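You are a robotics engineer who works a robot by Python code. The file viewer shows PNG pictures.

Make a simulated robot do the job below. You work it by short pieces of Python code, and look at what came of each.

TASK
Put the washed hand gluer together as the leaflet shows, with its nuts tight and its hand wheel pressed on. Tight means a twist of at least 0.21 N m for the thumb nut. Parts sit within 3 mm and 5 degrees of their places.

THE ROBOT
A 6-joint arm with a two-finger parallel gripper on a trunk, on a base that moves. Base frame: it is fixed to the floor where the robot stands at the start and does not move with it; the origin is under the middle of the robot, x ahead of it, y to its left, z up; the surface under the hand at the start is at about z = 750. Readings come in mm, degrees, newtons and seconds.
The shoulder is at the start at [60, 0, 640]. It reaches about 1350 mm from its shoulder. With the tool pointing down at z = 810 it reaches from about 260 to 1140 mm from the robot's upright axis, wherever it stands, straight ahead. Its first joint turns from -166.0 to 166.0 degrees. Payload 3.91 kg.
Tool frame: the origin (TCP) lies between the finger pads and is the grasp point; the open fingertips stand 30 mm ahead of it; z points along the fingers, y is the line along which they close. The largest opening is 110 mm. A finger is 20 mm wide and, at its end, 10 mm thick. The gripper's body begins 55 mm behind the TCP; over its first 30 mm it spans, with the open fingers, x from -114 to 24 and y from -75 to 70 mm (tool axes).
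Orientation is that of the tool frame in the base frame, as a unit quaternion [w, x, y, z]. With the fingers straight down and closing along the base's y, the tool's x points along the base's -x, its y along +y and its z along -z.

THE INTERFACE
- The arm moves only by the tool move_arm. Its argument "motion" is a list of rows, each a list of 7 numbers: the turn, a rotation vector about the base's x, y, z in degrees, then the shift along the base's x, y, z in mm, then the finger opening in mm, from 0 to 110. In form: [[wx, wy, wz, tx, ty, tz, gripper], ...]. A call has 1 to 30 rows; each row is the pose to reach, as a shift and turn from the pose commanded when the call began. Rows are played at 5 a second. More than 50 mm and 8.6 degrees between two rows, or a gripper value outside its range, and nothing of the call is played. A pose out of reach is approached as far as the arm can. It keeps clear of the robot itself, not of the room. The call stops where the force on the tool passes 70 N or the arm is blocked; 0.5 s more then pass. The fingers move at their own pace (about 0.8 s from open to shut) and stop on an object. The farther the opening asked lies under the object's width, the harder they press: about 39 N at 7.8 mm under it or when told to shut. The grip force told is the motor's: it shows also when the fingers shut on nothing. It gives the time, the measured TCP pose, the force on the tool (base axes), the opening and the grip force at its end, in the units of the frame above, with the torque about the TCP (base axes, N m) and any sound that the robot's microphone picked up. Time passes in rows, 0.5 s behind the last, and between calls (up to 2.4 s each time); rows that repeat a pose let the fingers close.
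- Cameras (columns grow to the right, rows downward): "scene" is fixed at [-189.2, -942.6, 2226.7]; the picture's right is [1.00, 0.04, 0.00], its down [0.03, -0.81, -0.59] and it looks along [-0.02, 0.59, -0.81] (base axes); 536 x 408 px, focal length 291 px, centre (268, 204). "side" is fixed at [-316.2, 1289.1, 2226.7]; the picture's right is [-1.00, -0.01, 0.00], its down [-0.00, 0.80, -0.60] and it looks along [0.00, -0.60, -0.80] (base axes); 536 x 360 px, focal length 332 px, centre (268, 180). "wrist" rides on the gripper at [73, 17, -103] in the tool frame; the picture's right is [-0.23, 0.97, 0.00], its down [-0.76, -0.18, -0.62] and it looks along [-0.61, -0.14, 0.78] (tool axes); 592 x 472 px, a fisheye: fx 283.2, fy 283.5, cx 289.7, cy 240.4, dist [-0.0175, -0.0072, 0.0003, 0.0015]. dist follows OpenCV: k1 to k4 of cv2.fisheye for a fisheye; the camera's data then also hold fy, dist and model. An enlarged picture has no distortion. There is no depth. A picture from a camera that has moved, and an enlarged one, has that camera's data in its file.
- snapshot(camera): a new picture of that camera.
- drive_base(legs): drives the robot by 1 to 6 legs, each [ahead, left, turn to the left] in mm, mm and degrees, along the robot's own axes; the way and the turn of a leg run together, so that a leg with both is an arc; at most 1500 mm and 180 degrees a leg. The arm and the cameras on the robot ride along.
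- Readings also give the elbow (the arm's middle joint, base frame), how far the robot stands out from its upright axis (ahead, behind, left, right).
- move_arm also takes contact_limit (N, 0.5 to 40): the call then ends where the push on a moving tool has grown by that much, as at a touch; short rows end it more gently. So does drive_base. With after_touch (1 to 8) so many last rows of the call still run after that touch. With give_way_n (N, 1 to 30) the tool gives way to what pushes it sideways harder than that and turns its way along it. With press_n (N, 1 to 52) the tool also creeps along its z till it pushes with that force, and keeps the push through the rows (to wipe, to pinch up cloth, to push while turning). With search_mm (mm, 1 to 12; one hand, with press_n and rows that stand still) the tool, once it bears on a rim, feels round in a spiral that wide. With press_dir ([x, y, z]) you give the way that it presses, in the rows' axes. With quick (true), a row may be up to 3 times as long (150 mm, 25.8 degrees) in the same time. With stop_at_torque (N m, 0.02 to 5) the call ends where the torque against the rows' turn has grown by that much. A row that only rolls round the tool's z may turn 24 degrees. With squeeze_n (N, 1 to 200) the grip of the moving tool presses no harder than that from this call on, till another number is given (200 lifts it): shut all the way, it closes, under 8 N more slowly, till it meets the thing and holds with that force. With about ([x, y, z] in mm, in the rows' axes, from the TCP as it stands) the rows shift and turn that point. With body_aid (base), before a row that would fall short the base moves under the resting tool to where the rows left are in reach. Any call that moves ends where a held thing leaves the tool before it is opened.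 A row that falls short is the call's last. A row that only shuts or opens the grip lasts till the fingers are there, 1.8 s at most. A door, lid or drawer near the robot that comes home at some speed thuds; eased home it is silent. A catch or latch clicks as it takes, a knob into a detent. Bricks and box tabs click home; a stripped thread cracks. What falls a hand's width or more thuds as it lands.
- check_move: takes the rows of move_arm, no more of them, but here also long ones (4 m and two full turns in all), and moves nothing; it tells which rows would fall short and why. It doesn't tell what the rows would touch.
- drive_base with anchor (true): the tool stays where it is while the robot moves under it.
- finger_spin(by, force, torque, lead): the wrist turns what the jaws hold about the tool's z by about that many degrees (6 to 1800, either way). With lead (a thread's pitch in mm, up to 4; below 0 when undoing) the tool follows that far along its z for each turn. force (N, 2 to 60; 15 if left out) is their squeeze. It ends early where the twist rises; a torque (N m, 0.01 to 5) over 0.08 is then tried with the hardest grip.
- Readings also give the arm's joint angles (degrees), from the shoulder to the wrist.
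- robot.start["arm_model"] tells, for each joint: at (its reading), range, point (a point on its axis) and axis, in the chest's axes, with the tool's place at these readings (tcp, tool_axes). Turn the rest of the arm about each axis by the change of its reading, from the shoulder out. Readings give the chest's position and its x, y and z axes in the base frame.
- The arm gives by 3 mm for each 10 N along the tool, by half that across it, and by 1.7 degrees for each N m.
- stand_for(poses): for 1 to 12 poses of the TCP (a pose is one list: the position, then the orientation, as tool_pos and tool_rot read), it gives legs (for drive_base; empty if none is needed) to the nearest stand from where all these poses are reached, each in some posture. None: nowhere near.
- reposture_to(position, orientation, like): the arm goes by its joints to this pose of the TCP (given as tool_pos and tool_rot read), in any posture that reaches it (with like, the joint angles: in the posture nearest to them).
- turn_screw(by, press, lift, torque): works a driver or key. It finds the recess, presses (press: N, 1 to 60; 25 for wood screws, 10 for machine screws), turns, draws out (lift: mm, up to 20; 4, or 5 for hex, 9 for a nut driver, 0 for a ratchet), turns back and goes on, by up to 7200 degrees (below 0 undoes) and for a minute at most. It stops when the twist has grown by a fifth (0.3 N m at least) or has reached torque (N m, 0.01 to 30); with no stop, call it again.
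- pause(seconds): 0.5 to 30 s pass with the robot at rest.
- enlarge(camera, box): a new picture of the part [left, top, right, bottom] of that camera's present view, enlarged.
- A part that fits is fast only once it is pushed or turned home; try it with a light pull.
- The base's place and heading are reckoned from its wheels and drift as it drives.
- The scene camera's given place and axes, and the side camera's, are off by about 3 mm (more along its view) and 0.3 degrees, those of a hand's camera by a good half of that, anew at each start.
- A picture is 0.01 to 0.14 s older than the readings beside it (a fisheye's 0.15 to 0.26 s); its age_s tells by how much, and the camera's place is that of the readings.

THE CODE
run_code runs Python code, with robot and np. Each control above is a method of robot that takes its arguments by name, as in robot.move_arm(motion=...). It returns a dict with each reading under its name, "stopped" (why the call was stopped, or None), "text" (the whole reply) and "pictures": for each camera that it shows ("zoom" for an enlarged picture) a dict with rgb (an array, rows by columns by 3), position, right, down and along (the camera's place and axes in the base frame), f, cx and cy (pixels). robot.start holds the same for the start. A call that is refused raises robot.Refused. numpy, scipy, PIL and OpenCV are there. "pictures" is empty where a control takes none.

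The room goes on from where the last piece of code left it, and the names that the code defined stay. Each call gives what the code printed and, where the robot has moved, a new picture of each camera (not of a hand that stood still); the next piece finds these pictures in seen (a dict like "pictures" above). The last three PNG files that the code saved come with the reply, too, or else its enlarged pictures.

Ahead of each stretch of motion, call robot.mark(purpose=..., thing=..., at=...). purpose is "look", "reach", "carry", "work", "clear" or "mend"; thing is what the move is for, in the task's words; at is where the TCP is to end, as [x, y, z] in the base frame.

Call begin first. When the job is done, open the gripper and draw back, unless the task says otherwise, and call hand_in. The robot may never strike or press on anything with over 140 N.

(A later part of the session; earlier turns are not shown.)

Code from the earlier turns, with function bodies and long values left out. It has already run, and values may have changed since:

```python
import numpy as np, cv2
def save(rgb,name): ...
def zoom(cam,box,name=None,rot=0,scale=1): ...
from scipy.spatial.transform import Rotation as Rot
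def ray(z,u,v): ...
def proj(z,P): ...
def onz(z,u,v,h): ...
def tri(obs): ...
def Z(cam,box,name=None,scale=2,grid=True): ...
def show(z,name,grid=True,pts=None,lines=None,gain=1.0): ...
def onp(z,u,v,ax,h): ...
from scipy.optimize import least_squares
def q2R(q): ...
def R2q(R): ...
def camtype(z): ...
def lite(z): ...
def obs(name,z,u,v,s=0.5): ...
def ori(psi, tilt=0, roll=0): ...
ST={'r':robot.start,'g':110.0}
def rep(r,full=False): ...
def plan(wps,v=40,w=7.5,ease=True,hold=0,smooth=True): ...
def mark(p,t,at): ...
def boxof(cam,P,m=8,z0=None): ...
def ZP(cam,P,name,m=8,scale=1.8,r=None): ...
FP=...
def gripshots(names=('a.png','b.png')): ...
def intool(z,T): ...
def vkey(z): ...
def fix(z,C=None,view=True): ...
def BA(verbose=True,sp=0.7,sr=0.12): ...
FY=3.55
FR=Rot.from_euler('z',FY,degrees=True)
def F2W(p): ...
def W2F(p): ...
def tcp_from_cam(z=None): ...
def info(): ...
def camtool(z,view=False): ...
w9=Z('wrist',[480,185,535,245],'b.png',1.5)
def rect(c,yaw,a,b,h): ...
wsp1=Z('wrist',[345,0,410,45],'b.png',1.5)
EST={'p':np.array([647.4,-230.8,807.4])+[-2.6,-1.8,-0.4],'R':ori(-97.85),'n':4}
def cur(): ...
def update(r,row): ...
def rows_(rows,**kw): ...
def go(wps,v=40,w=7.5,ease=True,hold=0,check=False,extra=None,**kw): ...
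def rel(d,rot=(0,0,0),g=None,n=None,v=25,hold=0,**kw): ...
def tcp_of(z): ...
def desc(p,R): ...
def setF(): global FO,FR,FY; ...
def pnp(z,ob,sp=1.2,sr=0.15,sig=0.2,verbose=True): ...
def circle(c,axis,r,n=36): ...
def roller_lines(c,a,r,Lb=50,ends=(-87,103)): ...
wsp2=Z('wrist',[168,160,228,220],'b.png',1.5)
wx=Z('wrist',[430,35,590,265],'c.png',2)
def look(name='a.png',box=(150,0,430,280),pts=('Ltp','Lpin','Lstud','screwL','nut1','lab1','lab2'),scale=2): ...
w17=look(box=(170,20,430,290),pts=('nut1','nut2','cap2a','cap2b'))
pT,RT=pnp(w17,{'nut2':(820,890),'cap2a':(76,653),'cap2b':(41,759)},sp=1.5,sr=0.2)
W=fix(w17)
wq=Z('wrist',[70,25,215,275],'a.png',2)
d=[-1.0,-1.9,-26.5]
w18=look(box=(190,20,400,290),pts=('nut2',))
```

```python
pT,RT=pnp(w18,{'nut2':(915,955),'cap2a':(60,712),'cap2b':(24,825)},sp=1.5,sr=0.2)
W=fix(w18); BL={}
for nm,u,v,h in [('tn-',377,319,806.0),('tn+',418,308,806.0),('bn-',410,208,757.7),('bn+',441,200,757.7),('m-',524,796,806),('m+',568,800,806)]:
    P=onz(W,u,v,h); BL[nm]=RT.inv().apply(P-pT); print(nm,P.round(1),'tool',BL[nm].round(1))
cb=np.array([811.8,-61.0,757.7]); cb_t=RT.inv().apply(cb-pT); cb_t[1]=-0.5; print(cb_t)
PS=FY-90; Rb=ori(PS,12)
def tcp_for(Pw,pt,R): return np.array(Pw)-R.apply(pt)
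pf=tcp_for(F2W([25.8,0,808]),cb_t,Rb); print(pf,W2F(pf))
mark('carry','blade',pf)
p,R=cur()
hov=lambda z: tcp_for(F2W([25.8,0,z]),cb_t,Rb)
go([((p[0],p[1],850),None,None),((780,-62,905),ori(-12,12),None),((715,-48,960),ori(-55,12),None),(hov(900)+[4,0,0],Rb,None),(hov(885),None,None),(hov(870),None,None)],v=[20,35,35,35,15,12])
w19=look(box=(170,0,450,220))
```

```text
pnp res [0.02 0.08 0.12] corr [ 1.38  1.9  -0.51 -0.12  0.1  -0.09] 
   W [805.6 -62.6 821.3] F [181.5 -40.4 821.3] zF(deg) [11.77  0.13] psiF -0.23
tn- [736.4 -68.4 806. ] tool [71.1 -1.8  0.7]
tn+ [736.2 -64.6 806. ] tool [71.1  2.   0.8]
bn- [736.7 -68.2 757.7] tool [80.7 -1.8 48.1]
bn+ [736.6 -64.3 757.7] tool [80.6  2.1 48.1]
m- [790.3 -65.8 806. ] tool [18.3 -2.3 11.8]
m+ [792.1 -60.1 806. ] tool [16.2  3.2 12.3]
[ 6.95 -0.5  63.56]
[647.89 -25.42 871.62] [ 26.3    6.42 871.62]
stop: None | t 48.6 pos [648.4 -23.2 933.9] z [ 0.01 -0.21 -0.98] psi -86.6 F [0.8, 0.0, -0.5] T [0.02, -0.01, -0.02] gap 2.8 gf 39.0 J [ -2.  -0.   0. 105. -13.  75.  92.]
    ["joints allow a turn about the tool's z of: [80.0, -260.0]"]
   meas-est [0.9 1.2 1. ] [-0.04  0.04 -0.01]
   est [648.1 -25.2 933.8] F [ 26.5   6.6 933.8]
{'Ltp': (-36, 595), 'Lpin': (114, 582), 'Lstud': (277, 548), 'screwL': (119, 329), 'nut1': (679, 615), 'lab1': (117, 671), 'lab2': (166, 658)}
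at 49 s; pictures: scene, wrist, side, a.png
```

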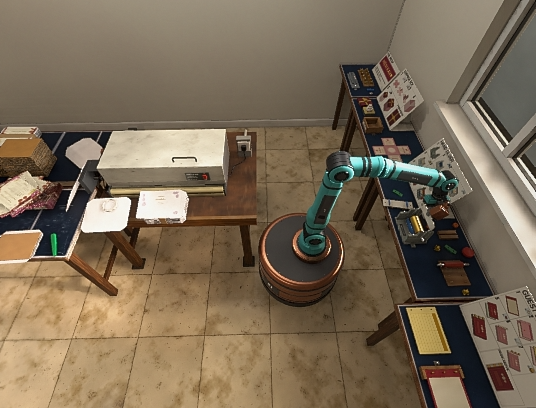

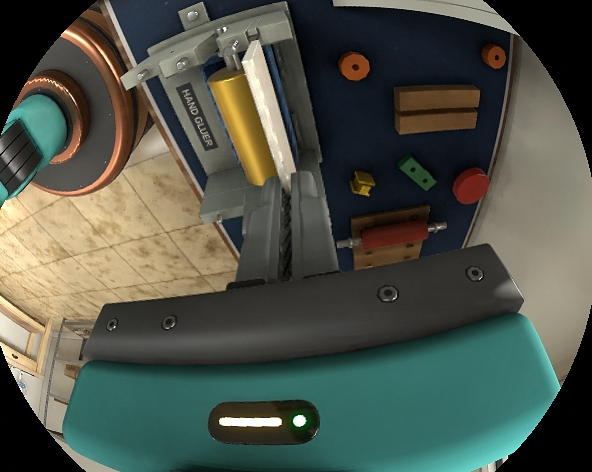

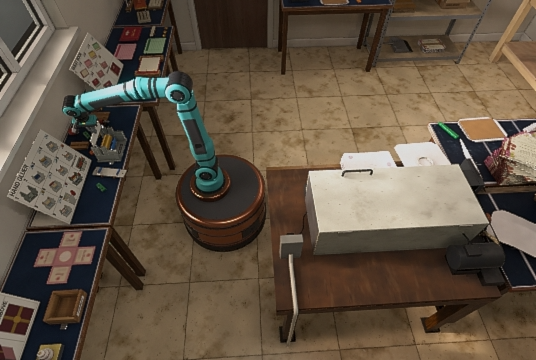

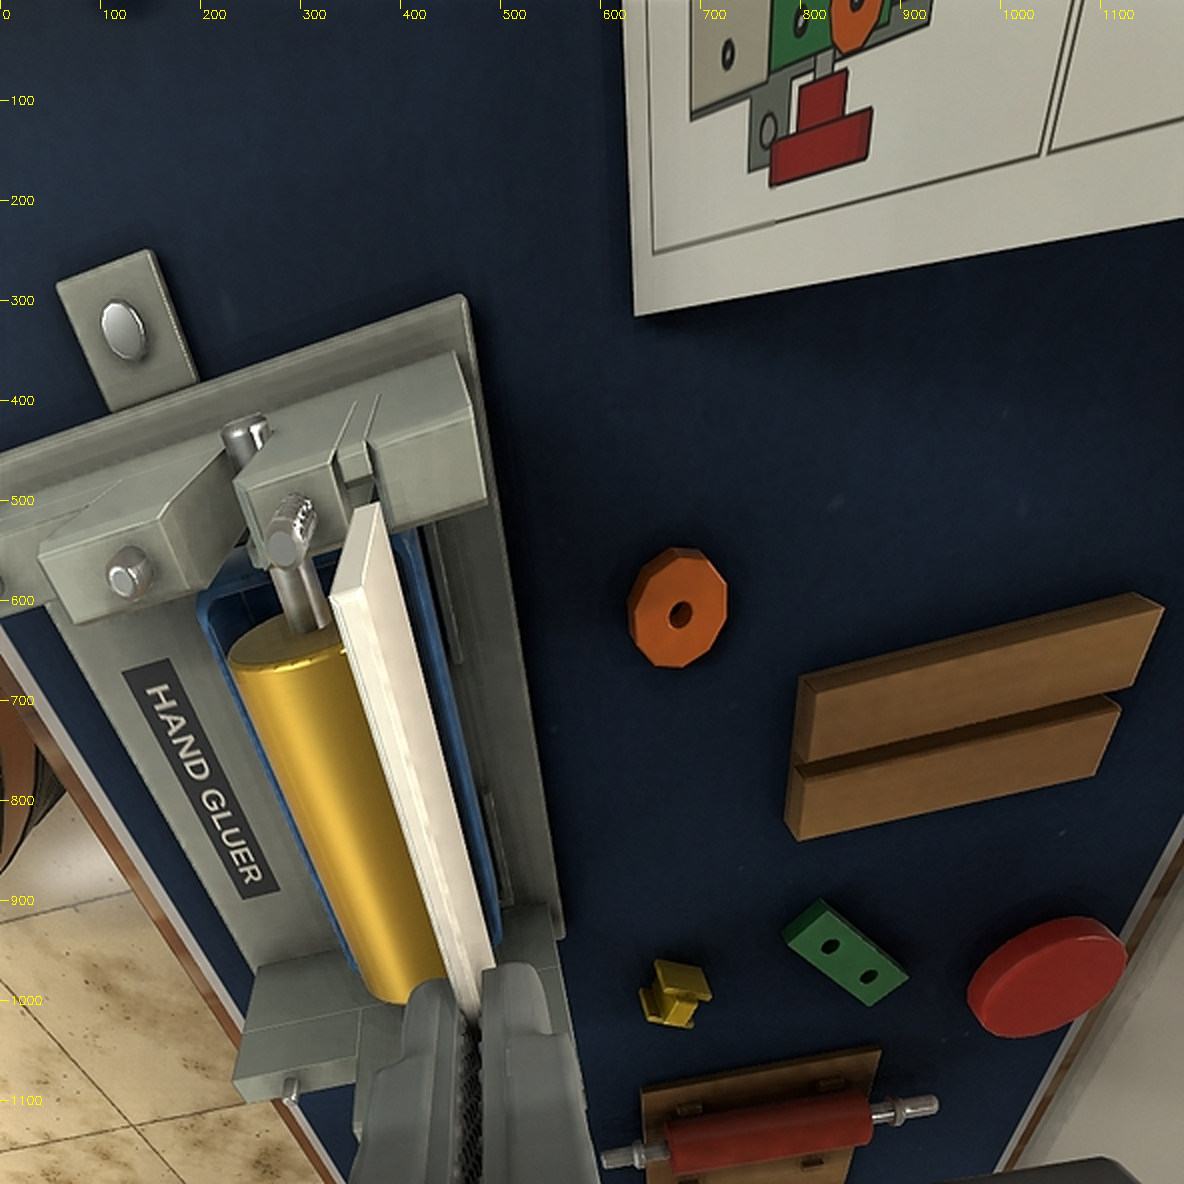

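```python
pT,RT=pnp(w19,{'Lpin':(122,580),'Lstud':(283,546),'screwL':(123,329),'nut1':(680,614),'lab1':(121,671),'lab2':(170,658),'lab3':(280,890),'lab4':(243,899),'cap2a':(831,946),'cap2b':(869,976),'Rtp':(290,1100)},sp=1.5,sr=0.2)
for k,v in BL.items(): print(k,W2F(pT+RT.apply(v)).round(1), proj(fix(w19),pT+RT.apply(v)).round(0))
wz=Z('wrist',[215,10,305,100],'a.png',1.6)
sx=ZP('scene',np.vstack([FP,[[650,-30,930]]]),'b.png',m=3,scale=2); dx=ZP('side',np.vstack([FP,[[650,-30,930]]]),'c.png',m=3,scale=2.3)
```

```text
pnp res [0.1  0.07 0.16 0.1  0.13 0.29 0.36 0.27 0.15 0.14 0.14] corr [-0.85  1.04 -0.89  0.02 -0.01  0.08] 
   W [648.2 -25.1 936.6] F [ 26.6   6.7 936.6] zF(deg) [  0.02 -11.96] psiF -89.98
tn- [ 24.8  76.2 921. ] [329. 597.]
tn+ [ 28.6  76.1 921. ] [361. 588.]
bn- [ 24.8  75.6 872.7] [355. 508.]
bn+ [ 28.7  75.5 872.7] [380. 502.]
m- [ 24.3  22.2 921.2] [446. 977.]
m+ [ 29.9  20.  921.2] [481. 980.]
at 49 s; pictures: a.png, b.png, c.png
```

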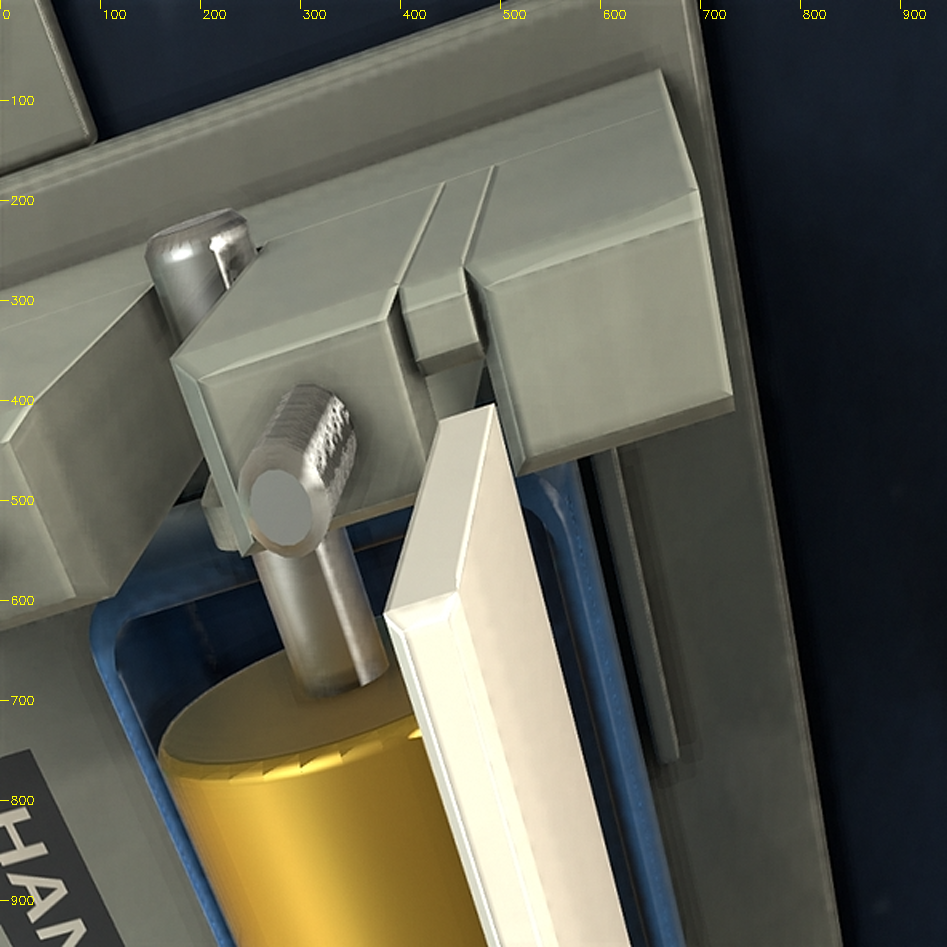

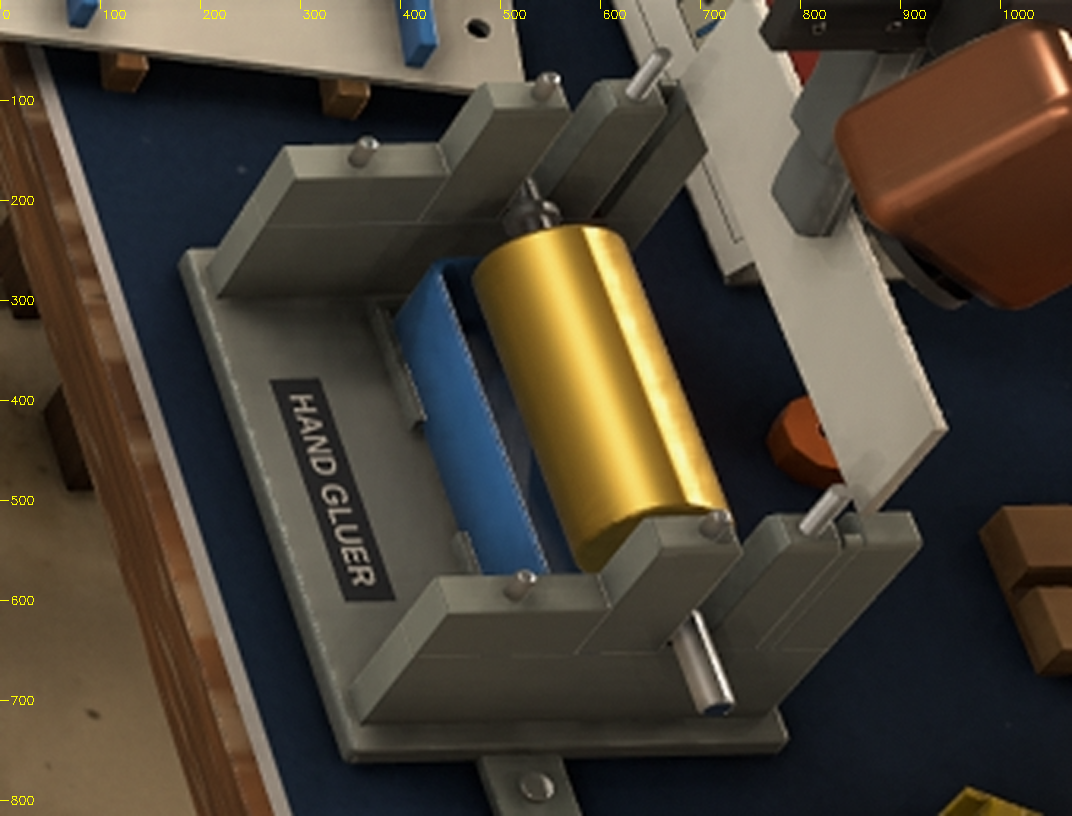

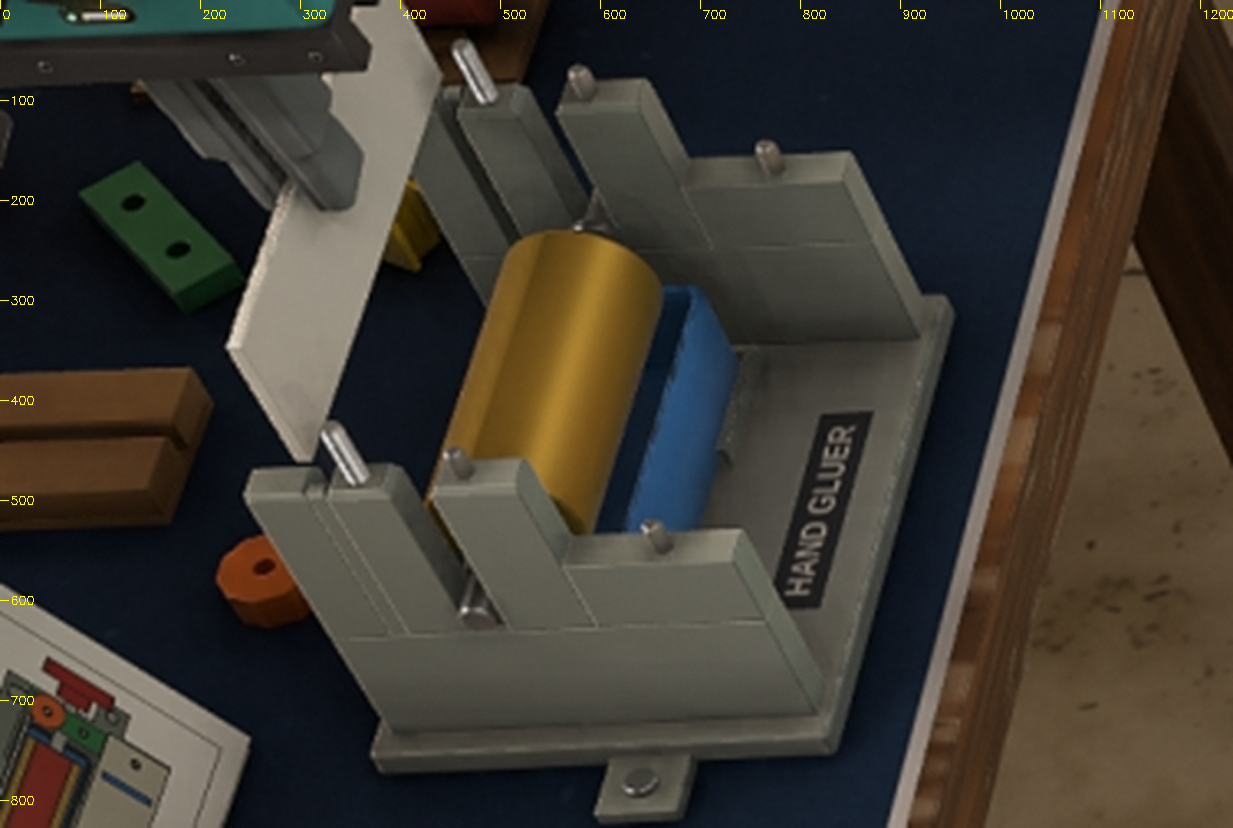

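```python
SX=fix(sx); DX=fix(dx)
print('far bottom',W2F(tri([(SX,872,513),(DX,441,80)])[0]),'far',W2F(onz(SX,872,513,872.7)),W2F(onz(SX,945,430,921.3)),'Rstud check',W2F(onz(SX,842,492,885.2)))
d=FR.apply([-1.1,0.2,0]); g=ST['g']
r=rows_([[0,0,0,d[0],d[1],-2,g]]+[[0,0,0,d[0],d[1],-k,g] for k in (5,8,11,15,20,25,30,35,40,45,50,55,59,62,65,68)],contact_limit=6)
w20=look(box=(130,0,450,240))
```

```text
far bottom [ 27.2  -76.19 873.08] far [ 29.58 -75.41 872.7 ] [ 26.96 -77.57 921.3 ] Rstud check [ 15.26 -75.65 885.2 ]
stop: stopped in row 6: the force on the tool changed by as much as was asked; the commanded pose now lies on the row's line, as far along as the tool got | t 50.4 pos [646.8 -24.1 923.9] z [ 0.01 -0.2  -0.98] psi -86.4 F [-0.4, 3.1, -1.3] T [0.2, 0.0, -0.03] gap 2.8 gf 38.7 J [ -2.  -0.   0. 106. -12.  74.  92.]
    ["joints allow a turn about the tool's z of: [80.0, -260.0]", "stopped in row 6: the force on the tool changed by as much as was asked; the commanded pose now lies on the row's line, as far along as the tool got"]
   est [647.4 -24.1 924.2] F [ 25.9   7.8 924.2]
{'Ltp': (151, 595), 'Lpin': (281, 587), 'Lstud': (423, 559), 'screwL': (288, 363), 'nut1': (769, 606), 'lab1': (286, 654), 'lab2': (328, 643)}
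at 50 s; pictures: scene, wrist, side, a.png
```

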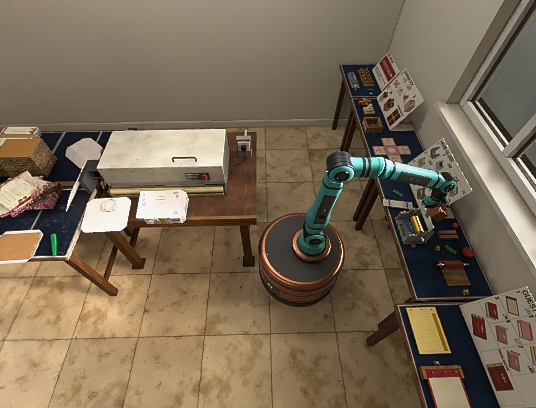

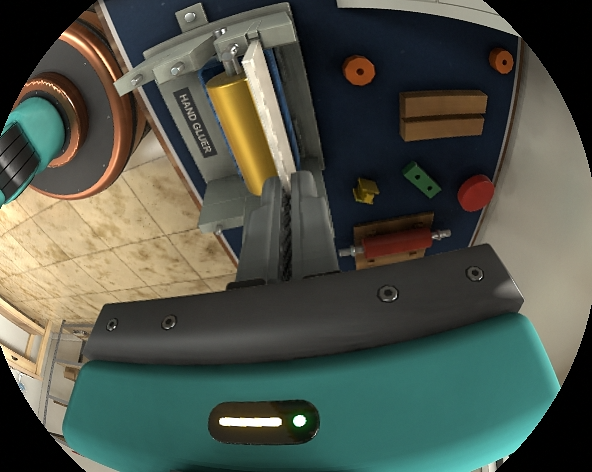

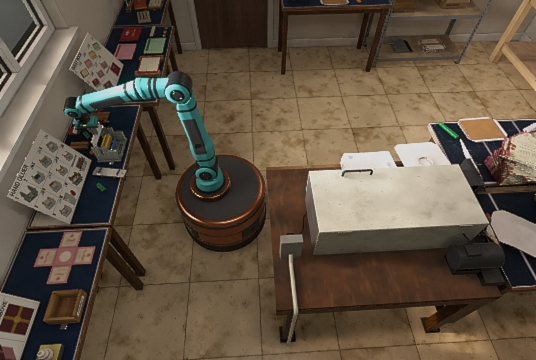

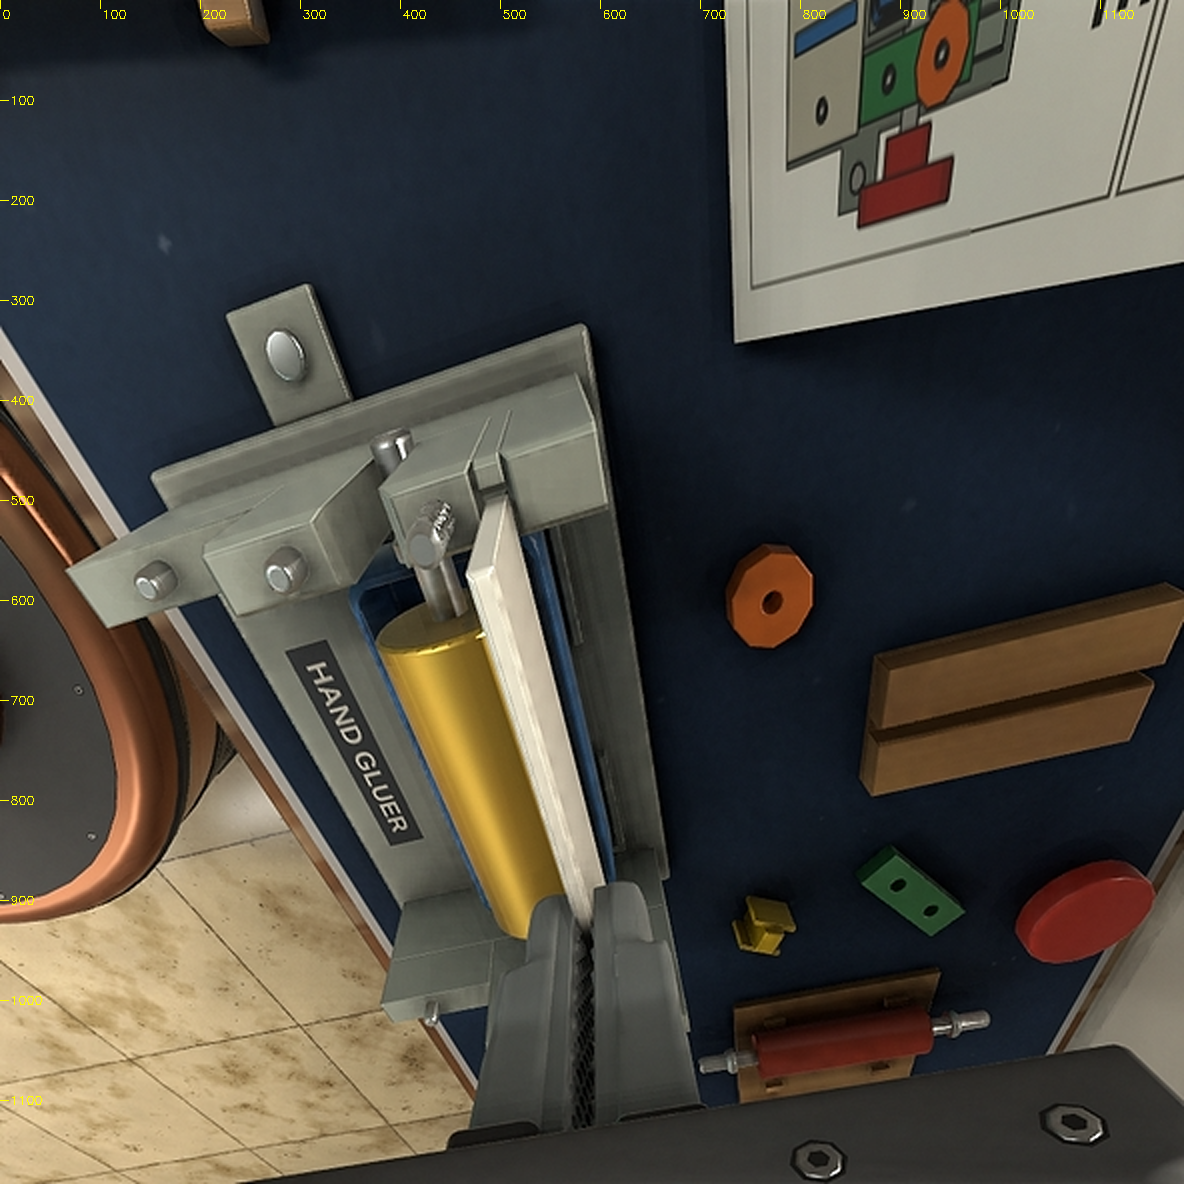

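```python
pT,RT=pnp(w20,{'Ltp':(148,587),'Lpin':(279,577),'Lstud':(422,549),'screwL':(286,355),'nut1':(772,601),'lab1':(285,650),'lab2':(327,639),'lab3':(423,838),'lab4':(389,846),'cap2a':(898,885),'cap2b':(930,910),'Rtp':(431,1019)},sp=1.5,sr=0.2)
wz2=Z('wrist',[215,10,305,100],'a.png',1.6)
Q=np.array([F2W([26,-76,864])])
sx=ZP('scene',Q+[0,0,15],'b.png',m=1,scale=2,r=50); dx=ZP('side',np.vstack([FP,[[650,-30,930]]]),'c.png',m=3,scale=2.3)
```

```text
pnp res [0.18 0.13 0.27 0.03 0.4  0.19 0.19 0.39 0.71 0.27 0.21 0.55] corr [-0.7   0.7   1.48  0.03  0.12  0.05] 
   W [647.3 -25.5 924. ] F [ 25.7   6.4 924. ] zF(deg) [  0.08 -11.56] psiF -89.90
at 50 s; pictures: a.png, b.png, c.png
```

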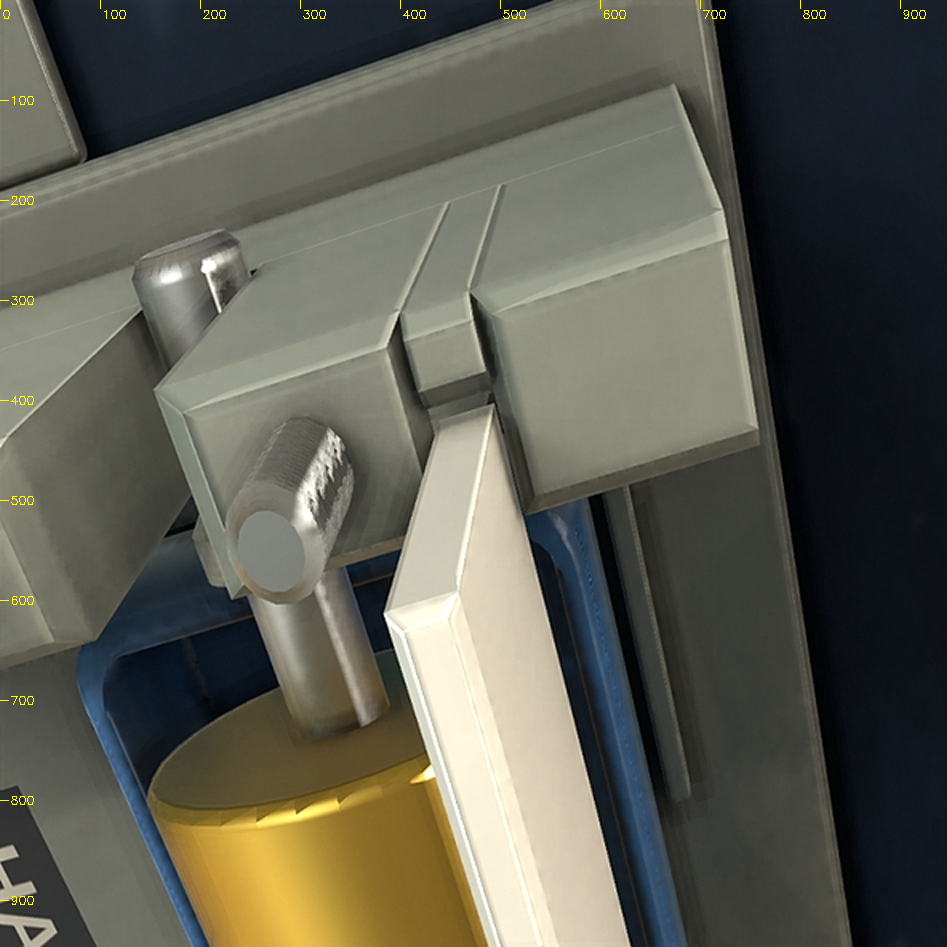

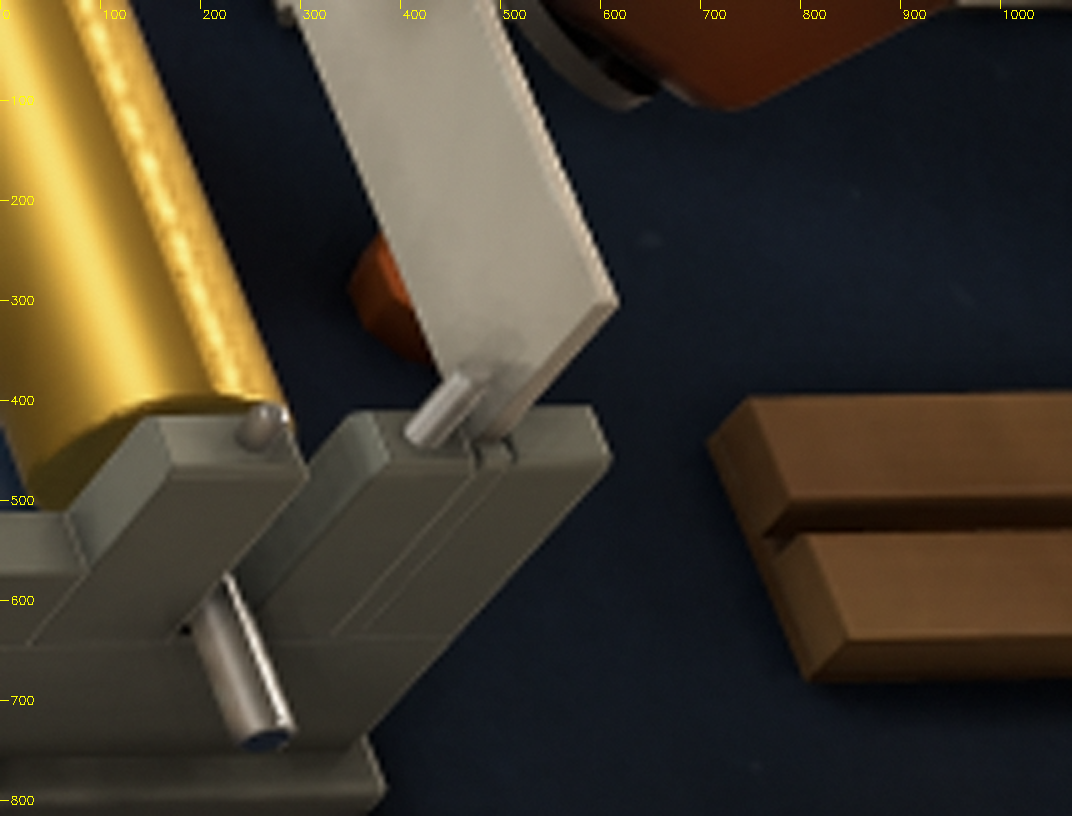

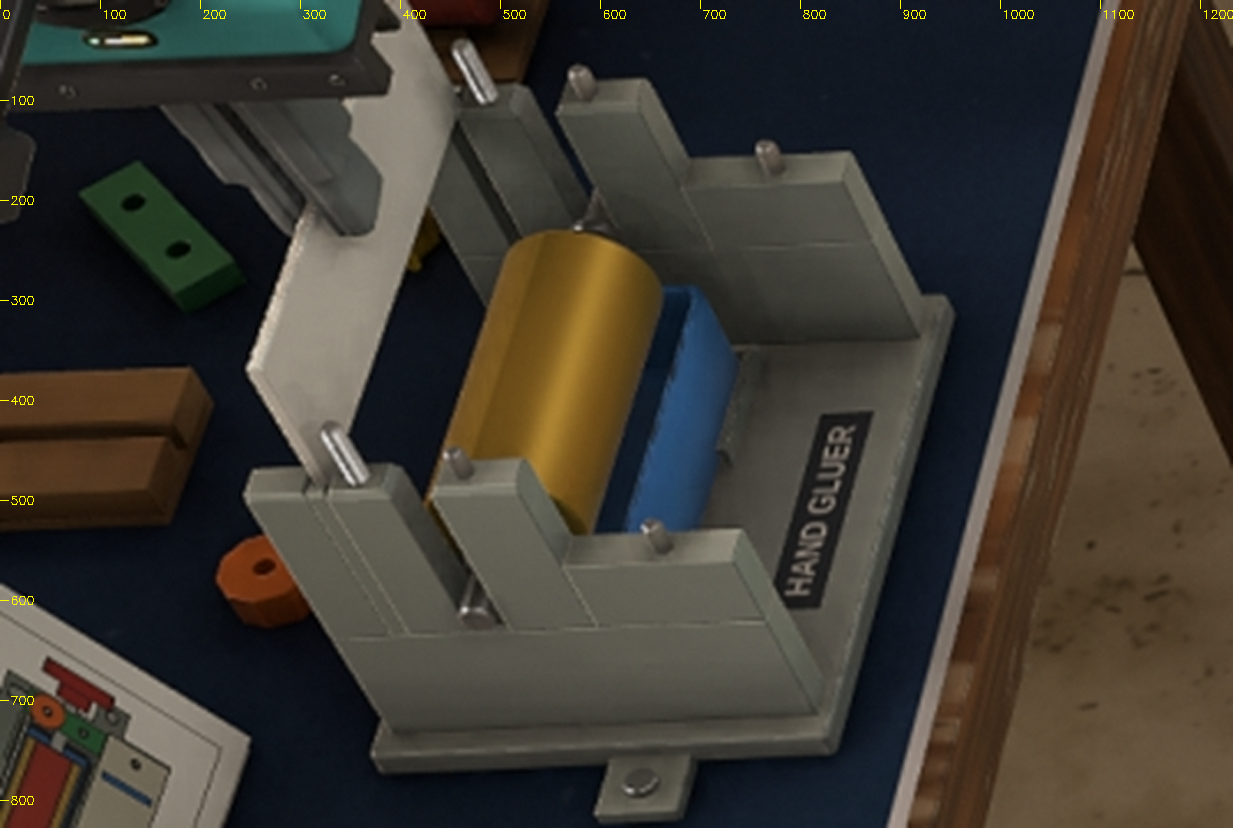

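```python
d=FR.apply([0,0.9,0]); g=ST['g']
r=rows_([[0,0,0,d[0],d[1],-1,g]]+[[0,0,0,d[0],d[1],-k,g] for k in (4,8,13,18,23,28,33,38,43,47,50,53,56)],contact_limit=9)
w21=look(box=(130,0,450,240))
```

```text
stop: None | t 53.7 pos [647.9 -24.2 868.6] z [ 0.01 -0.21 -0.98] psi -86.5 F [2.0, 0.7, 0.3] T [0.01, -0.07, 0.04] gap 2.8 gf 38.8 J [ -2.   1.   0. 111. -13.  68.  93.]
    ["joints allow a turn about the tool's z of: [80.0, -260.0]"]
   meas-est [ 0.5 -1.1  1. ] [-0.49 -0.19 -0.05]
   est [647.6 -23.7 868.7] F [ 26.1   8.1 868.7]
{'Ltp': (14, 694), 'Lpin': (158, 719), 'Lstud': (359, 699), 'screwL': (214, 374), 'nut1': (814, 663), 'lab1': (233, 720), 'lab2': (283, 706)}
at 54 s; pictures: scene, wrist, side, a.png
```

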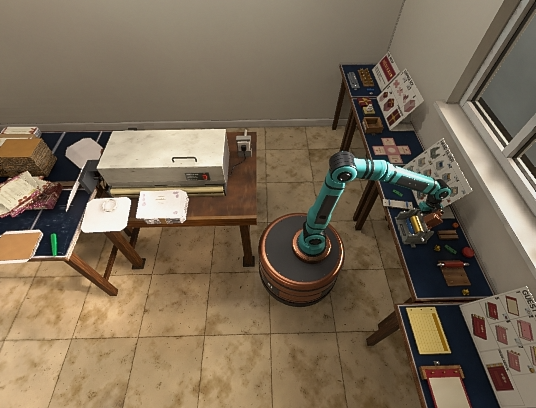

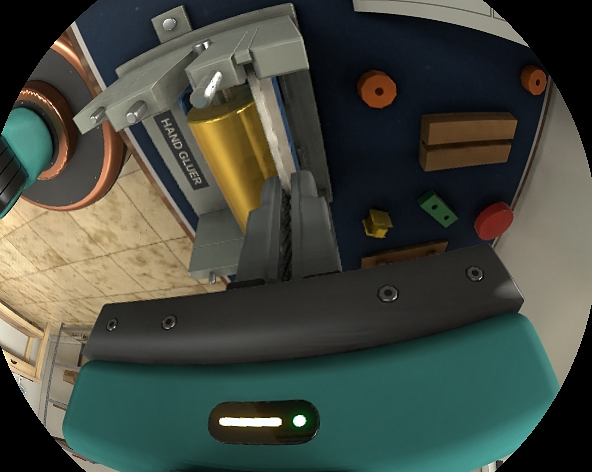

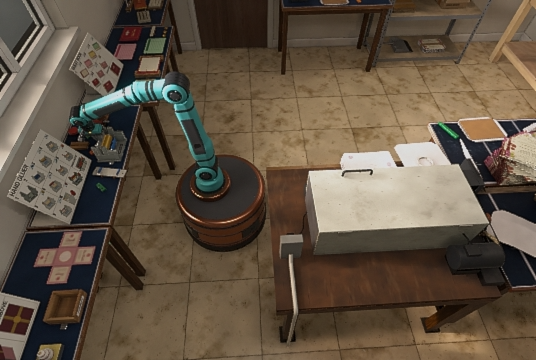

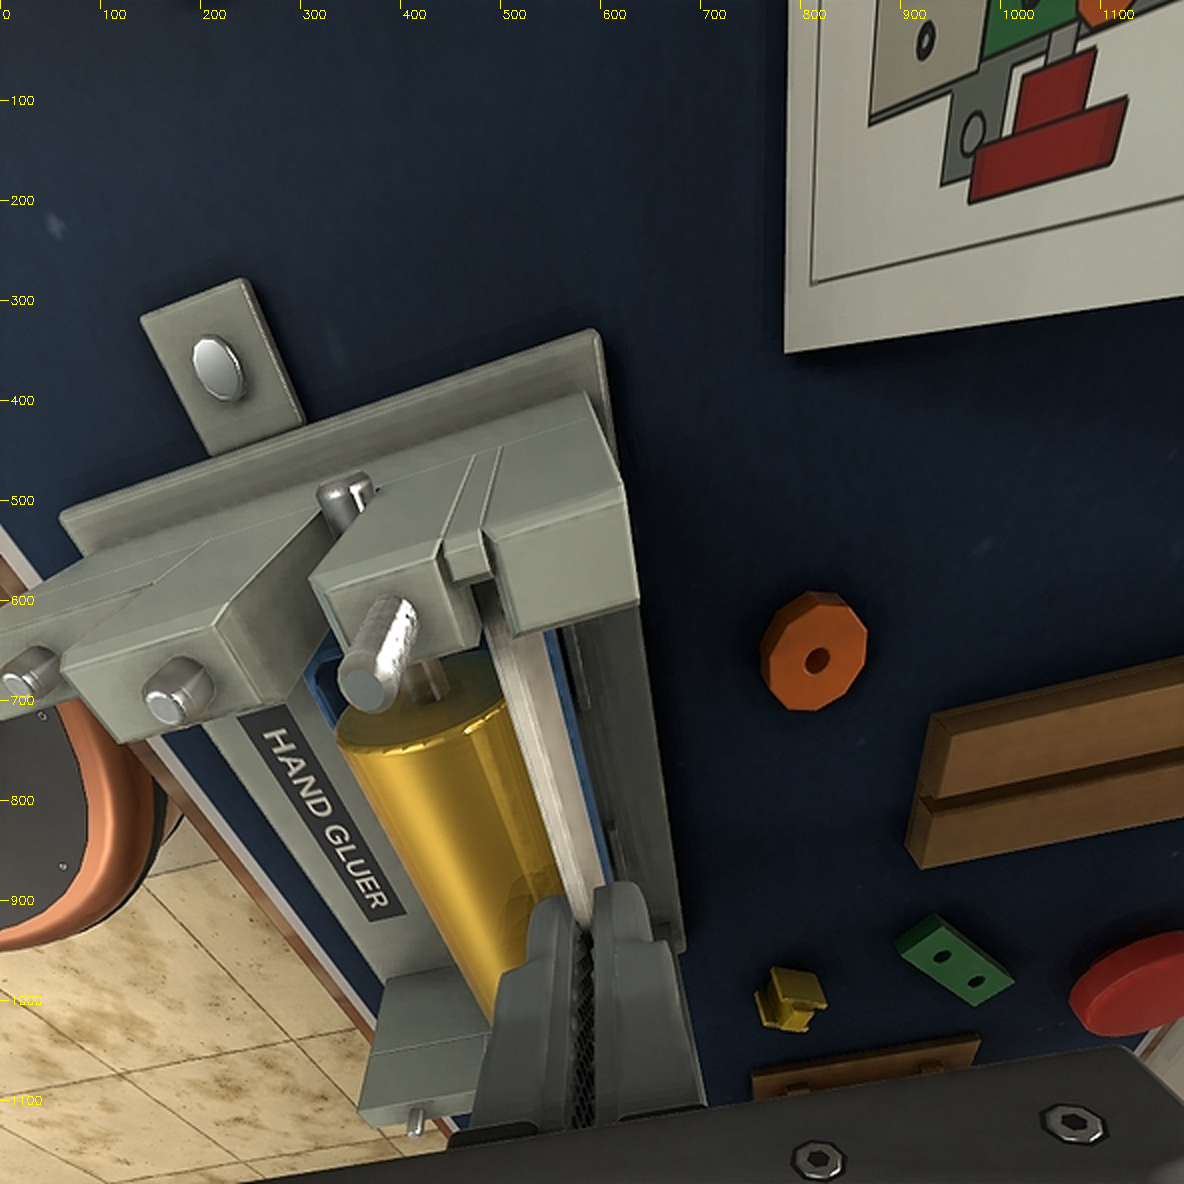

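```python
pT,RT=pnp(w21,{'Ltp':(20,683),'Lpin':(165,706),'Lstud':(362,689),'screwL':(218,368),'nut1':(817,660),'lab1':(237,716),'lab2':(287,703),'lab3':(406,912),'lab4':(368,921),'cap2a':(942,956),'cap2b':(975,981)},sp=1.5,sr=0.2)
r=rel([0,0,-5],n=4,contact_limit=4)
```

```text
pnp res [0.4  0.22 0.37 0.15 0.45 0.37 0.43 0.37 0.49 0.36 0.29] corr [-0.5   1.42 -0.3   0.04  0.04 -0.15] 
   W [647.1 -24.9 871.1] F [ 25.6   7.  871.1] zF(deg) [  0.05 -12.01] psiF -89.87
stop: stopped in row 4: the force on the tool changed by as much as was asked; the commanded pose now lies on the row's line, as far along as the tool got | t 55.1 pos [647.3 -24.  867.3] z [ 0.01 -0.2  -0.98] psi -86.6 F [0.6, -0.9, 1.2] T [0.12, -0.01, -0.01] gap 2.8 gf 39.0 J [ -2.   1.   0. 111. -13.  68.  93.]
    ["joints allow a turn about the tool's z of: [80.0, -260.0]", "stopped in row 4: the force on the tool changed by as much as was asked; the commanded pose now lies on the row's line, as far along as the tool got"]
   est [647.3 -24.4 867.8] F [ 25.8   7.4 867.8]
at 55 s; pictures: scene, wrist, side
```

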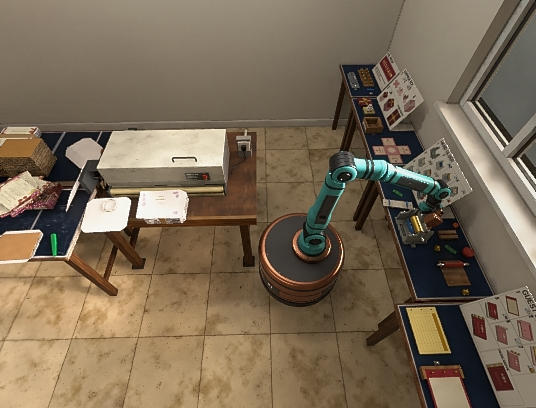

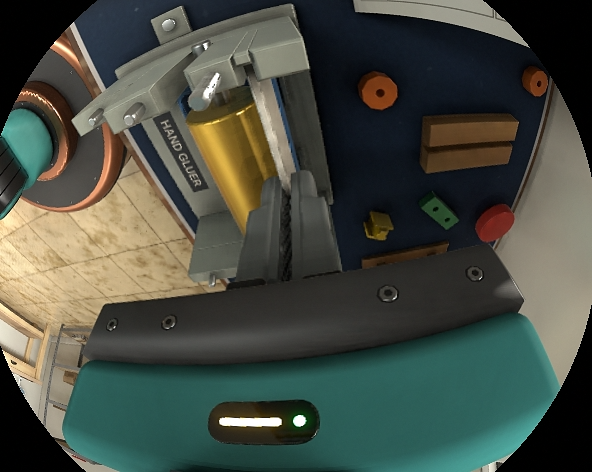

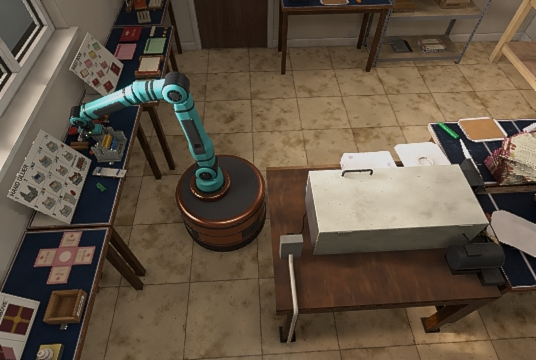

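```python
def crop(z,box,s):
    l,t,r,b=box; o=dict(z); o['rgb']=cv2.resize(z['rgb'][t:b,l:r],None,fx=s,fy=s,interpolation=cv2.INTER_CUBIC)
    o['f']=z['f']*s; o['cx']=(z['cx']-l)*s; o['cy']=(z['cy']-t)*s; return o
def around(z,P,r,s):
    u,v=proj(fix(z),P); H,W=z['rgb'].shape[:2]
    return crop(z,(int(max(0,u-r)),int(max(0,v-r)),int(min(W,u+r)),int(min(H,v+r))),s)
sp1=np.array([724,-145,765.])
k1=around(wx,sp1,140,3); show(k1,'a.png')
k2=around(wq,sp1,170,2.5); show(k2,'b.png')
k3=Z('wrist',[355,205,400,250],'c.png',1.5)
```

```text
at 55 s; pictures: a.png, b.png, c.png
```

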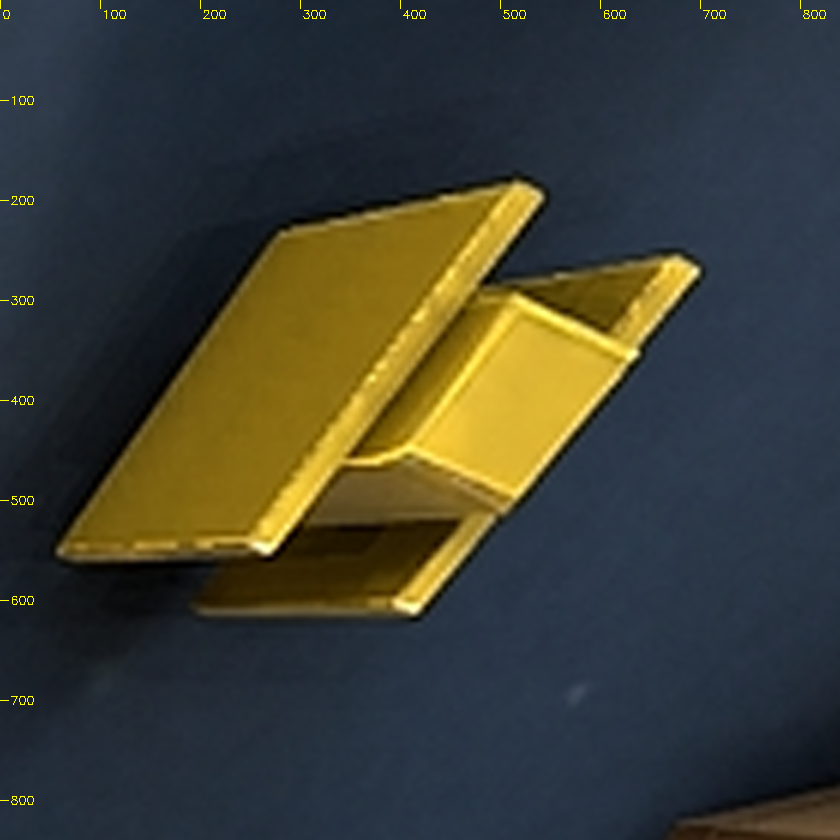

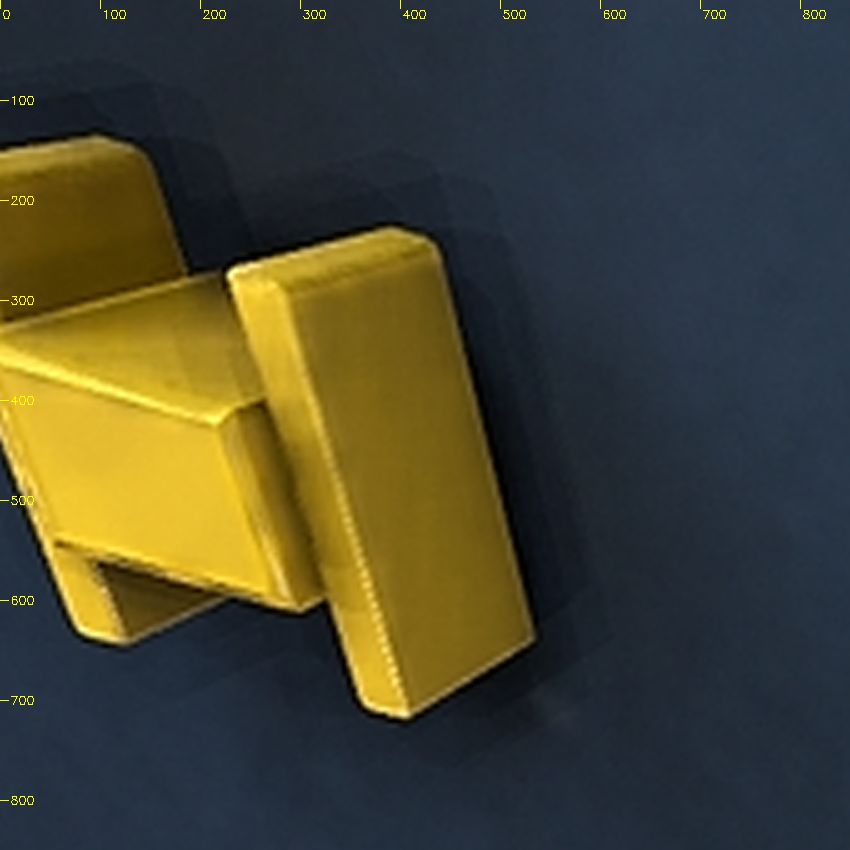

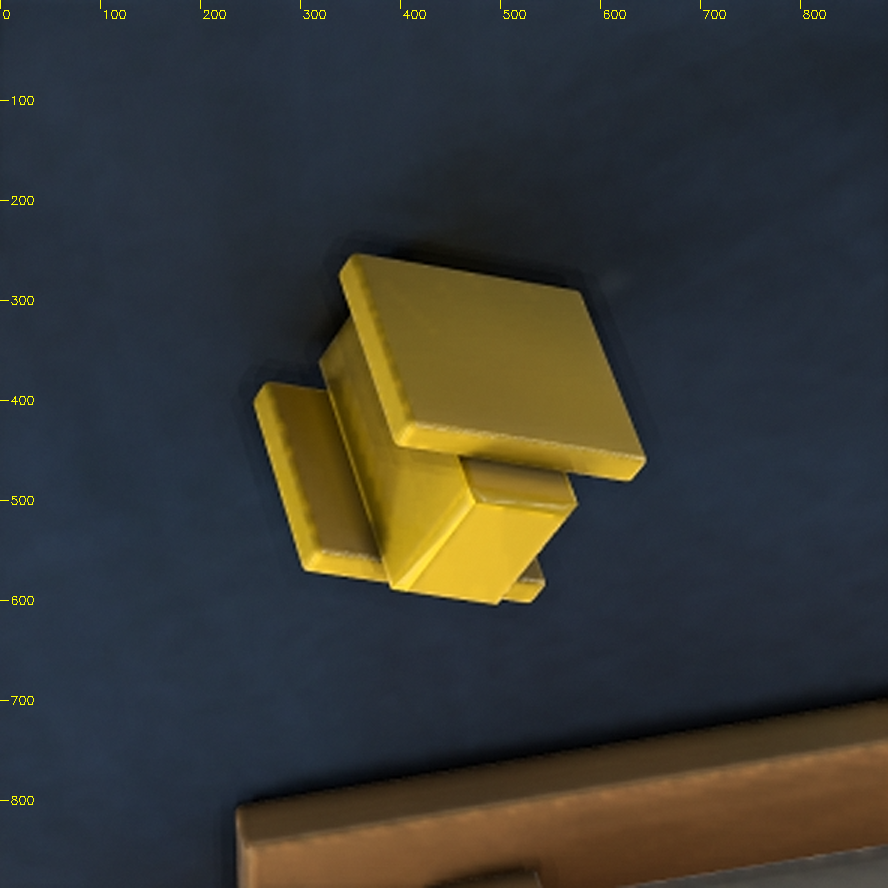

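```python
def sp_pt(par,code):
    a,L,l,h1,b,h2=par
    kind,sx_,sy_=code
    return {'to':[sx_*a,sy_*L,h1],'ti':[sx_*a,sy_*l,h1],'bo':[sx_*a,sy_*L,0],'bi':[sx_*a,sy_*l,0],'c':[sx_*b,sy_*l,h2]}[kind]
def fit_sp(views,x0,par0,fixpar=False,z0=751.5):
    def f(x):
        par=par0 if fixpar else x[3:9]; R=Rot.from_euler('z',x[2],degrees=True); e=[]
        for i,(z,ob) in enumerate(views):
            zz=fix(z); off=x[9+3*i:12+3*i]
            for code,(u,v) in ob:
                P=np.array([x[0],x[1],z0])+R.apply(sp_pt(par,code))+off; o,d=ray(zz,u,v); e.append(np.cross(P-o,d)/0.25)
            e.append(off/1.2)
        e.append((x[3:9]-par0)/10)
        return np.concatenate(e)
    r=least_squares(f,np.concatenate([x0,par0,np.zeros(3*len(views))])); print(r.x[:3],r.x[3:9],r.x[9:],'cost',r.cost); return r.x
v1=(wsp1,[(('to',-1,1),(292,36)),(('to',1,1),(713,68)),(('ti',1,1),(694,149)),(('ti',-1,1),(278,120)),(('bi',-1,1),(184,232)),(('ti',-1,-1),(214,493)),(('ti',1,-1),(595,519)),(('to',1,-1),(577,594)),(('to',-1,-1),(199,570)),(('bo',-1,-1),(122,616)),(('bo',1,-1),(455,639)),(('c',-1,1),(412,111)),(('c',1,1),(607,126))])
v2=(k1,[(('to',-1,-1),(520,180)),(('to',1,-1),(252,546)),(('bo',-1,-1),(280,232)),(('bo',1,-1),(57,553)),(('to',-1,1),(700,270)),(('to',1,1),(420,612)),(('c',-1,-1),(515,292)),(('c',-1,1),(640,352)),(('c',1,1),(508,513))])
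v3=(k3,[(('bo',-1,1),(355,254)),(('bo',1,1),(581,291)),(('to',1,1),(645,459)),(('to',-1,1),(408,422)),(('ti',-1,1),(395,443)),(('ti',1,1),(635,480)),(('to',-1,-1),(306,570)),(('to',1,-1),(533,602)),(('c',1,1),(577,503)),(('c',1,-1),(497,604)),(('c',-1,-1),(392,589))])
xs=fit_sp([v1,v2,v3],[718,-155,-25],np.array([10,10.5,7.5,20,5,24.]))
SPAR=xs[3:9]
v4=(wsp2,[(('bo',-1,1),(303,309)),(('bo',1,1),(630,236)),(('to',1,1),(555,383)),(('to',-1,1),(199,460)),(('ti',-1,1),(222,500)),(('ti',1,1),(573,424)),(('to',-1,-1),(347,733)),(('c',-1,-1),(400,703)),(('c',1,-1),(556,673))])
v5=(w9,[(('bo',1,1),(188,372)),(('bo',-1,1),(171,536)),(('to',-1,1),(308,645)),(('to',1,1),(335,474)),(('ti',1,1),(369,467)),(('ti',-1,1),(338,637)),(('to',1,-1),(577,404)),(('bo',1,-1),(411,302)),(('c',1,-1),(557,484))])
xs2=fit_sp([v4,v5],[785,-400,110],SPAR)
```

```text
[ 723.41 -154.39  -23.79] [11.04  9.52  6.77 19.87  5.02 23.28] [-0.47 -0.33  1.49 -0.28  3.77  2.91  0.75 -3.44  3.1 ] cost 24.628034950768985
[ 794.63 -403.65   93.02] [11.08  9.61  6.81 19.86  5.02 23.2 ] [ 0.11  1.24 -0.11 -0.11 -1.24  0.74] cost 3.272230899177827
at 55 s; pictures: none, as the robot has not moved
```

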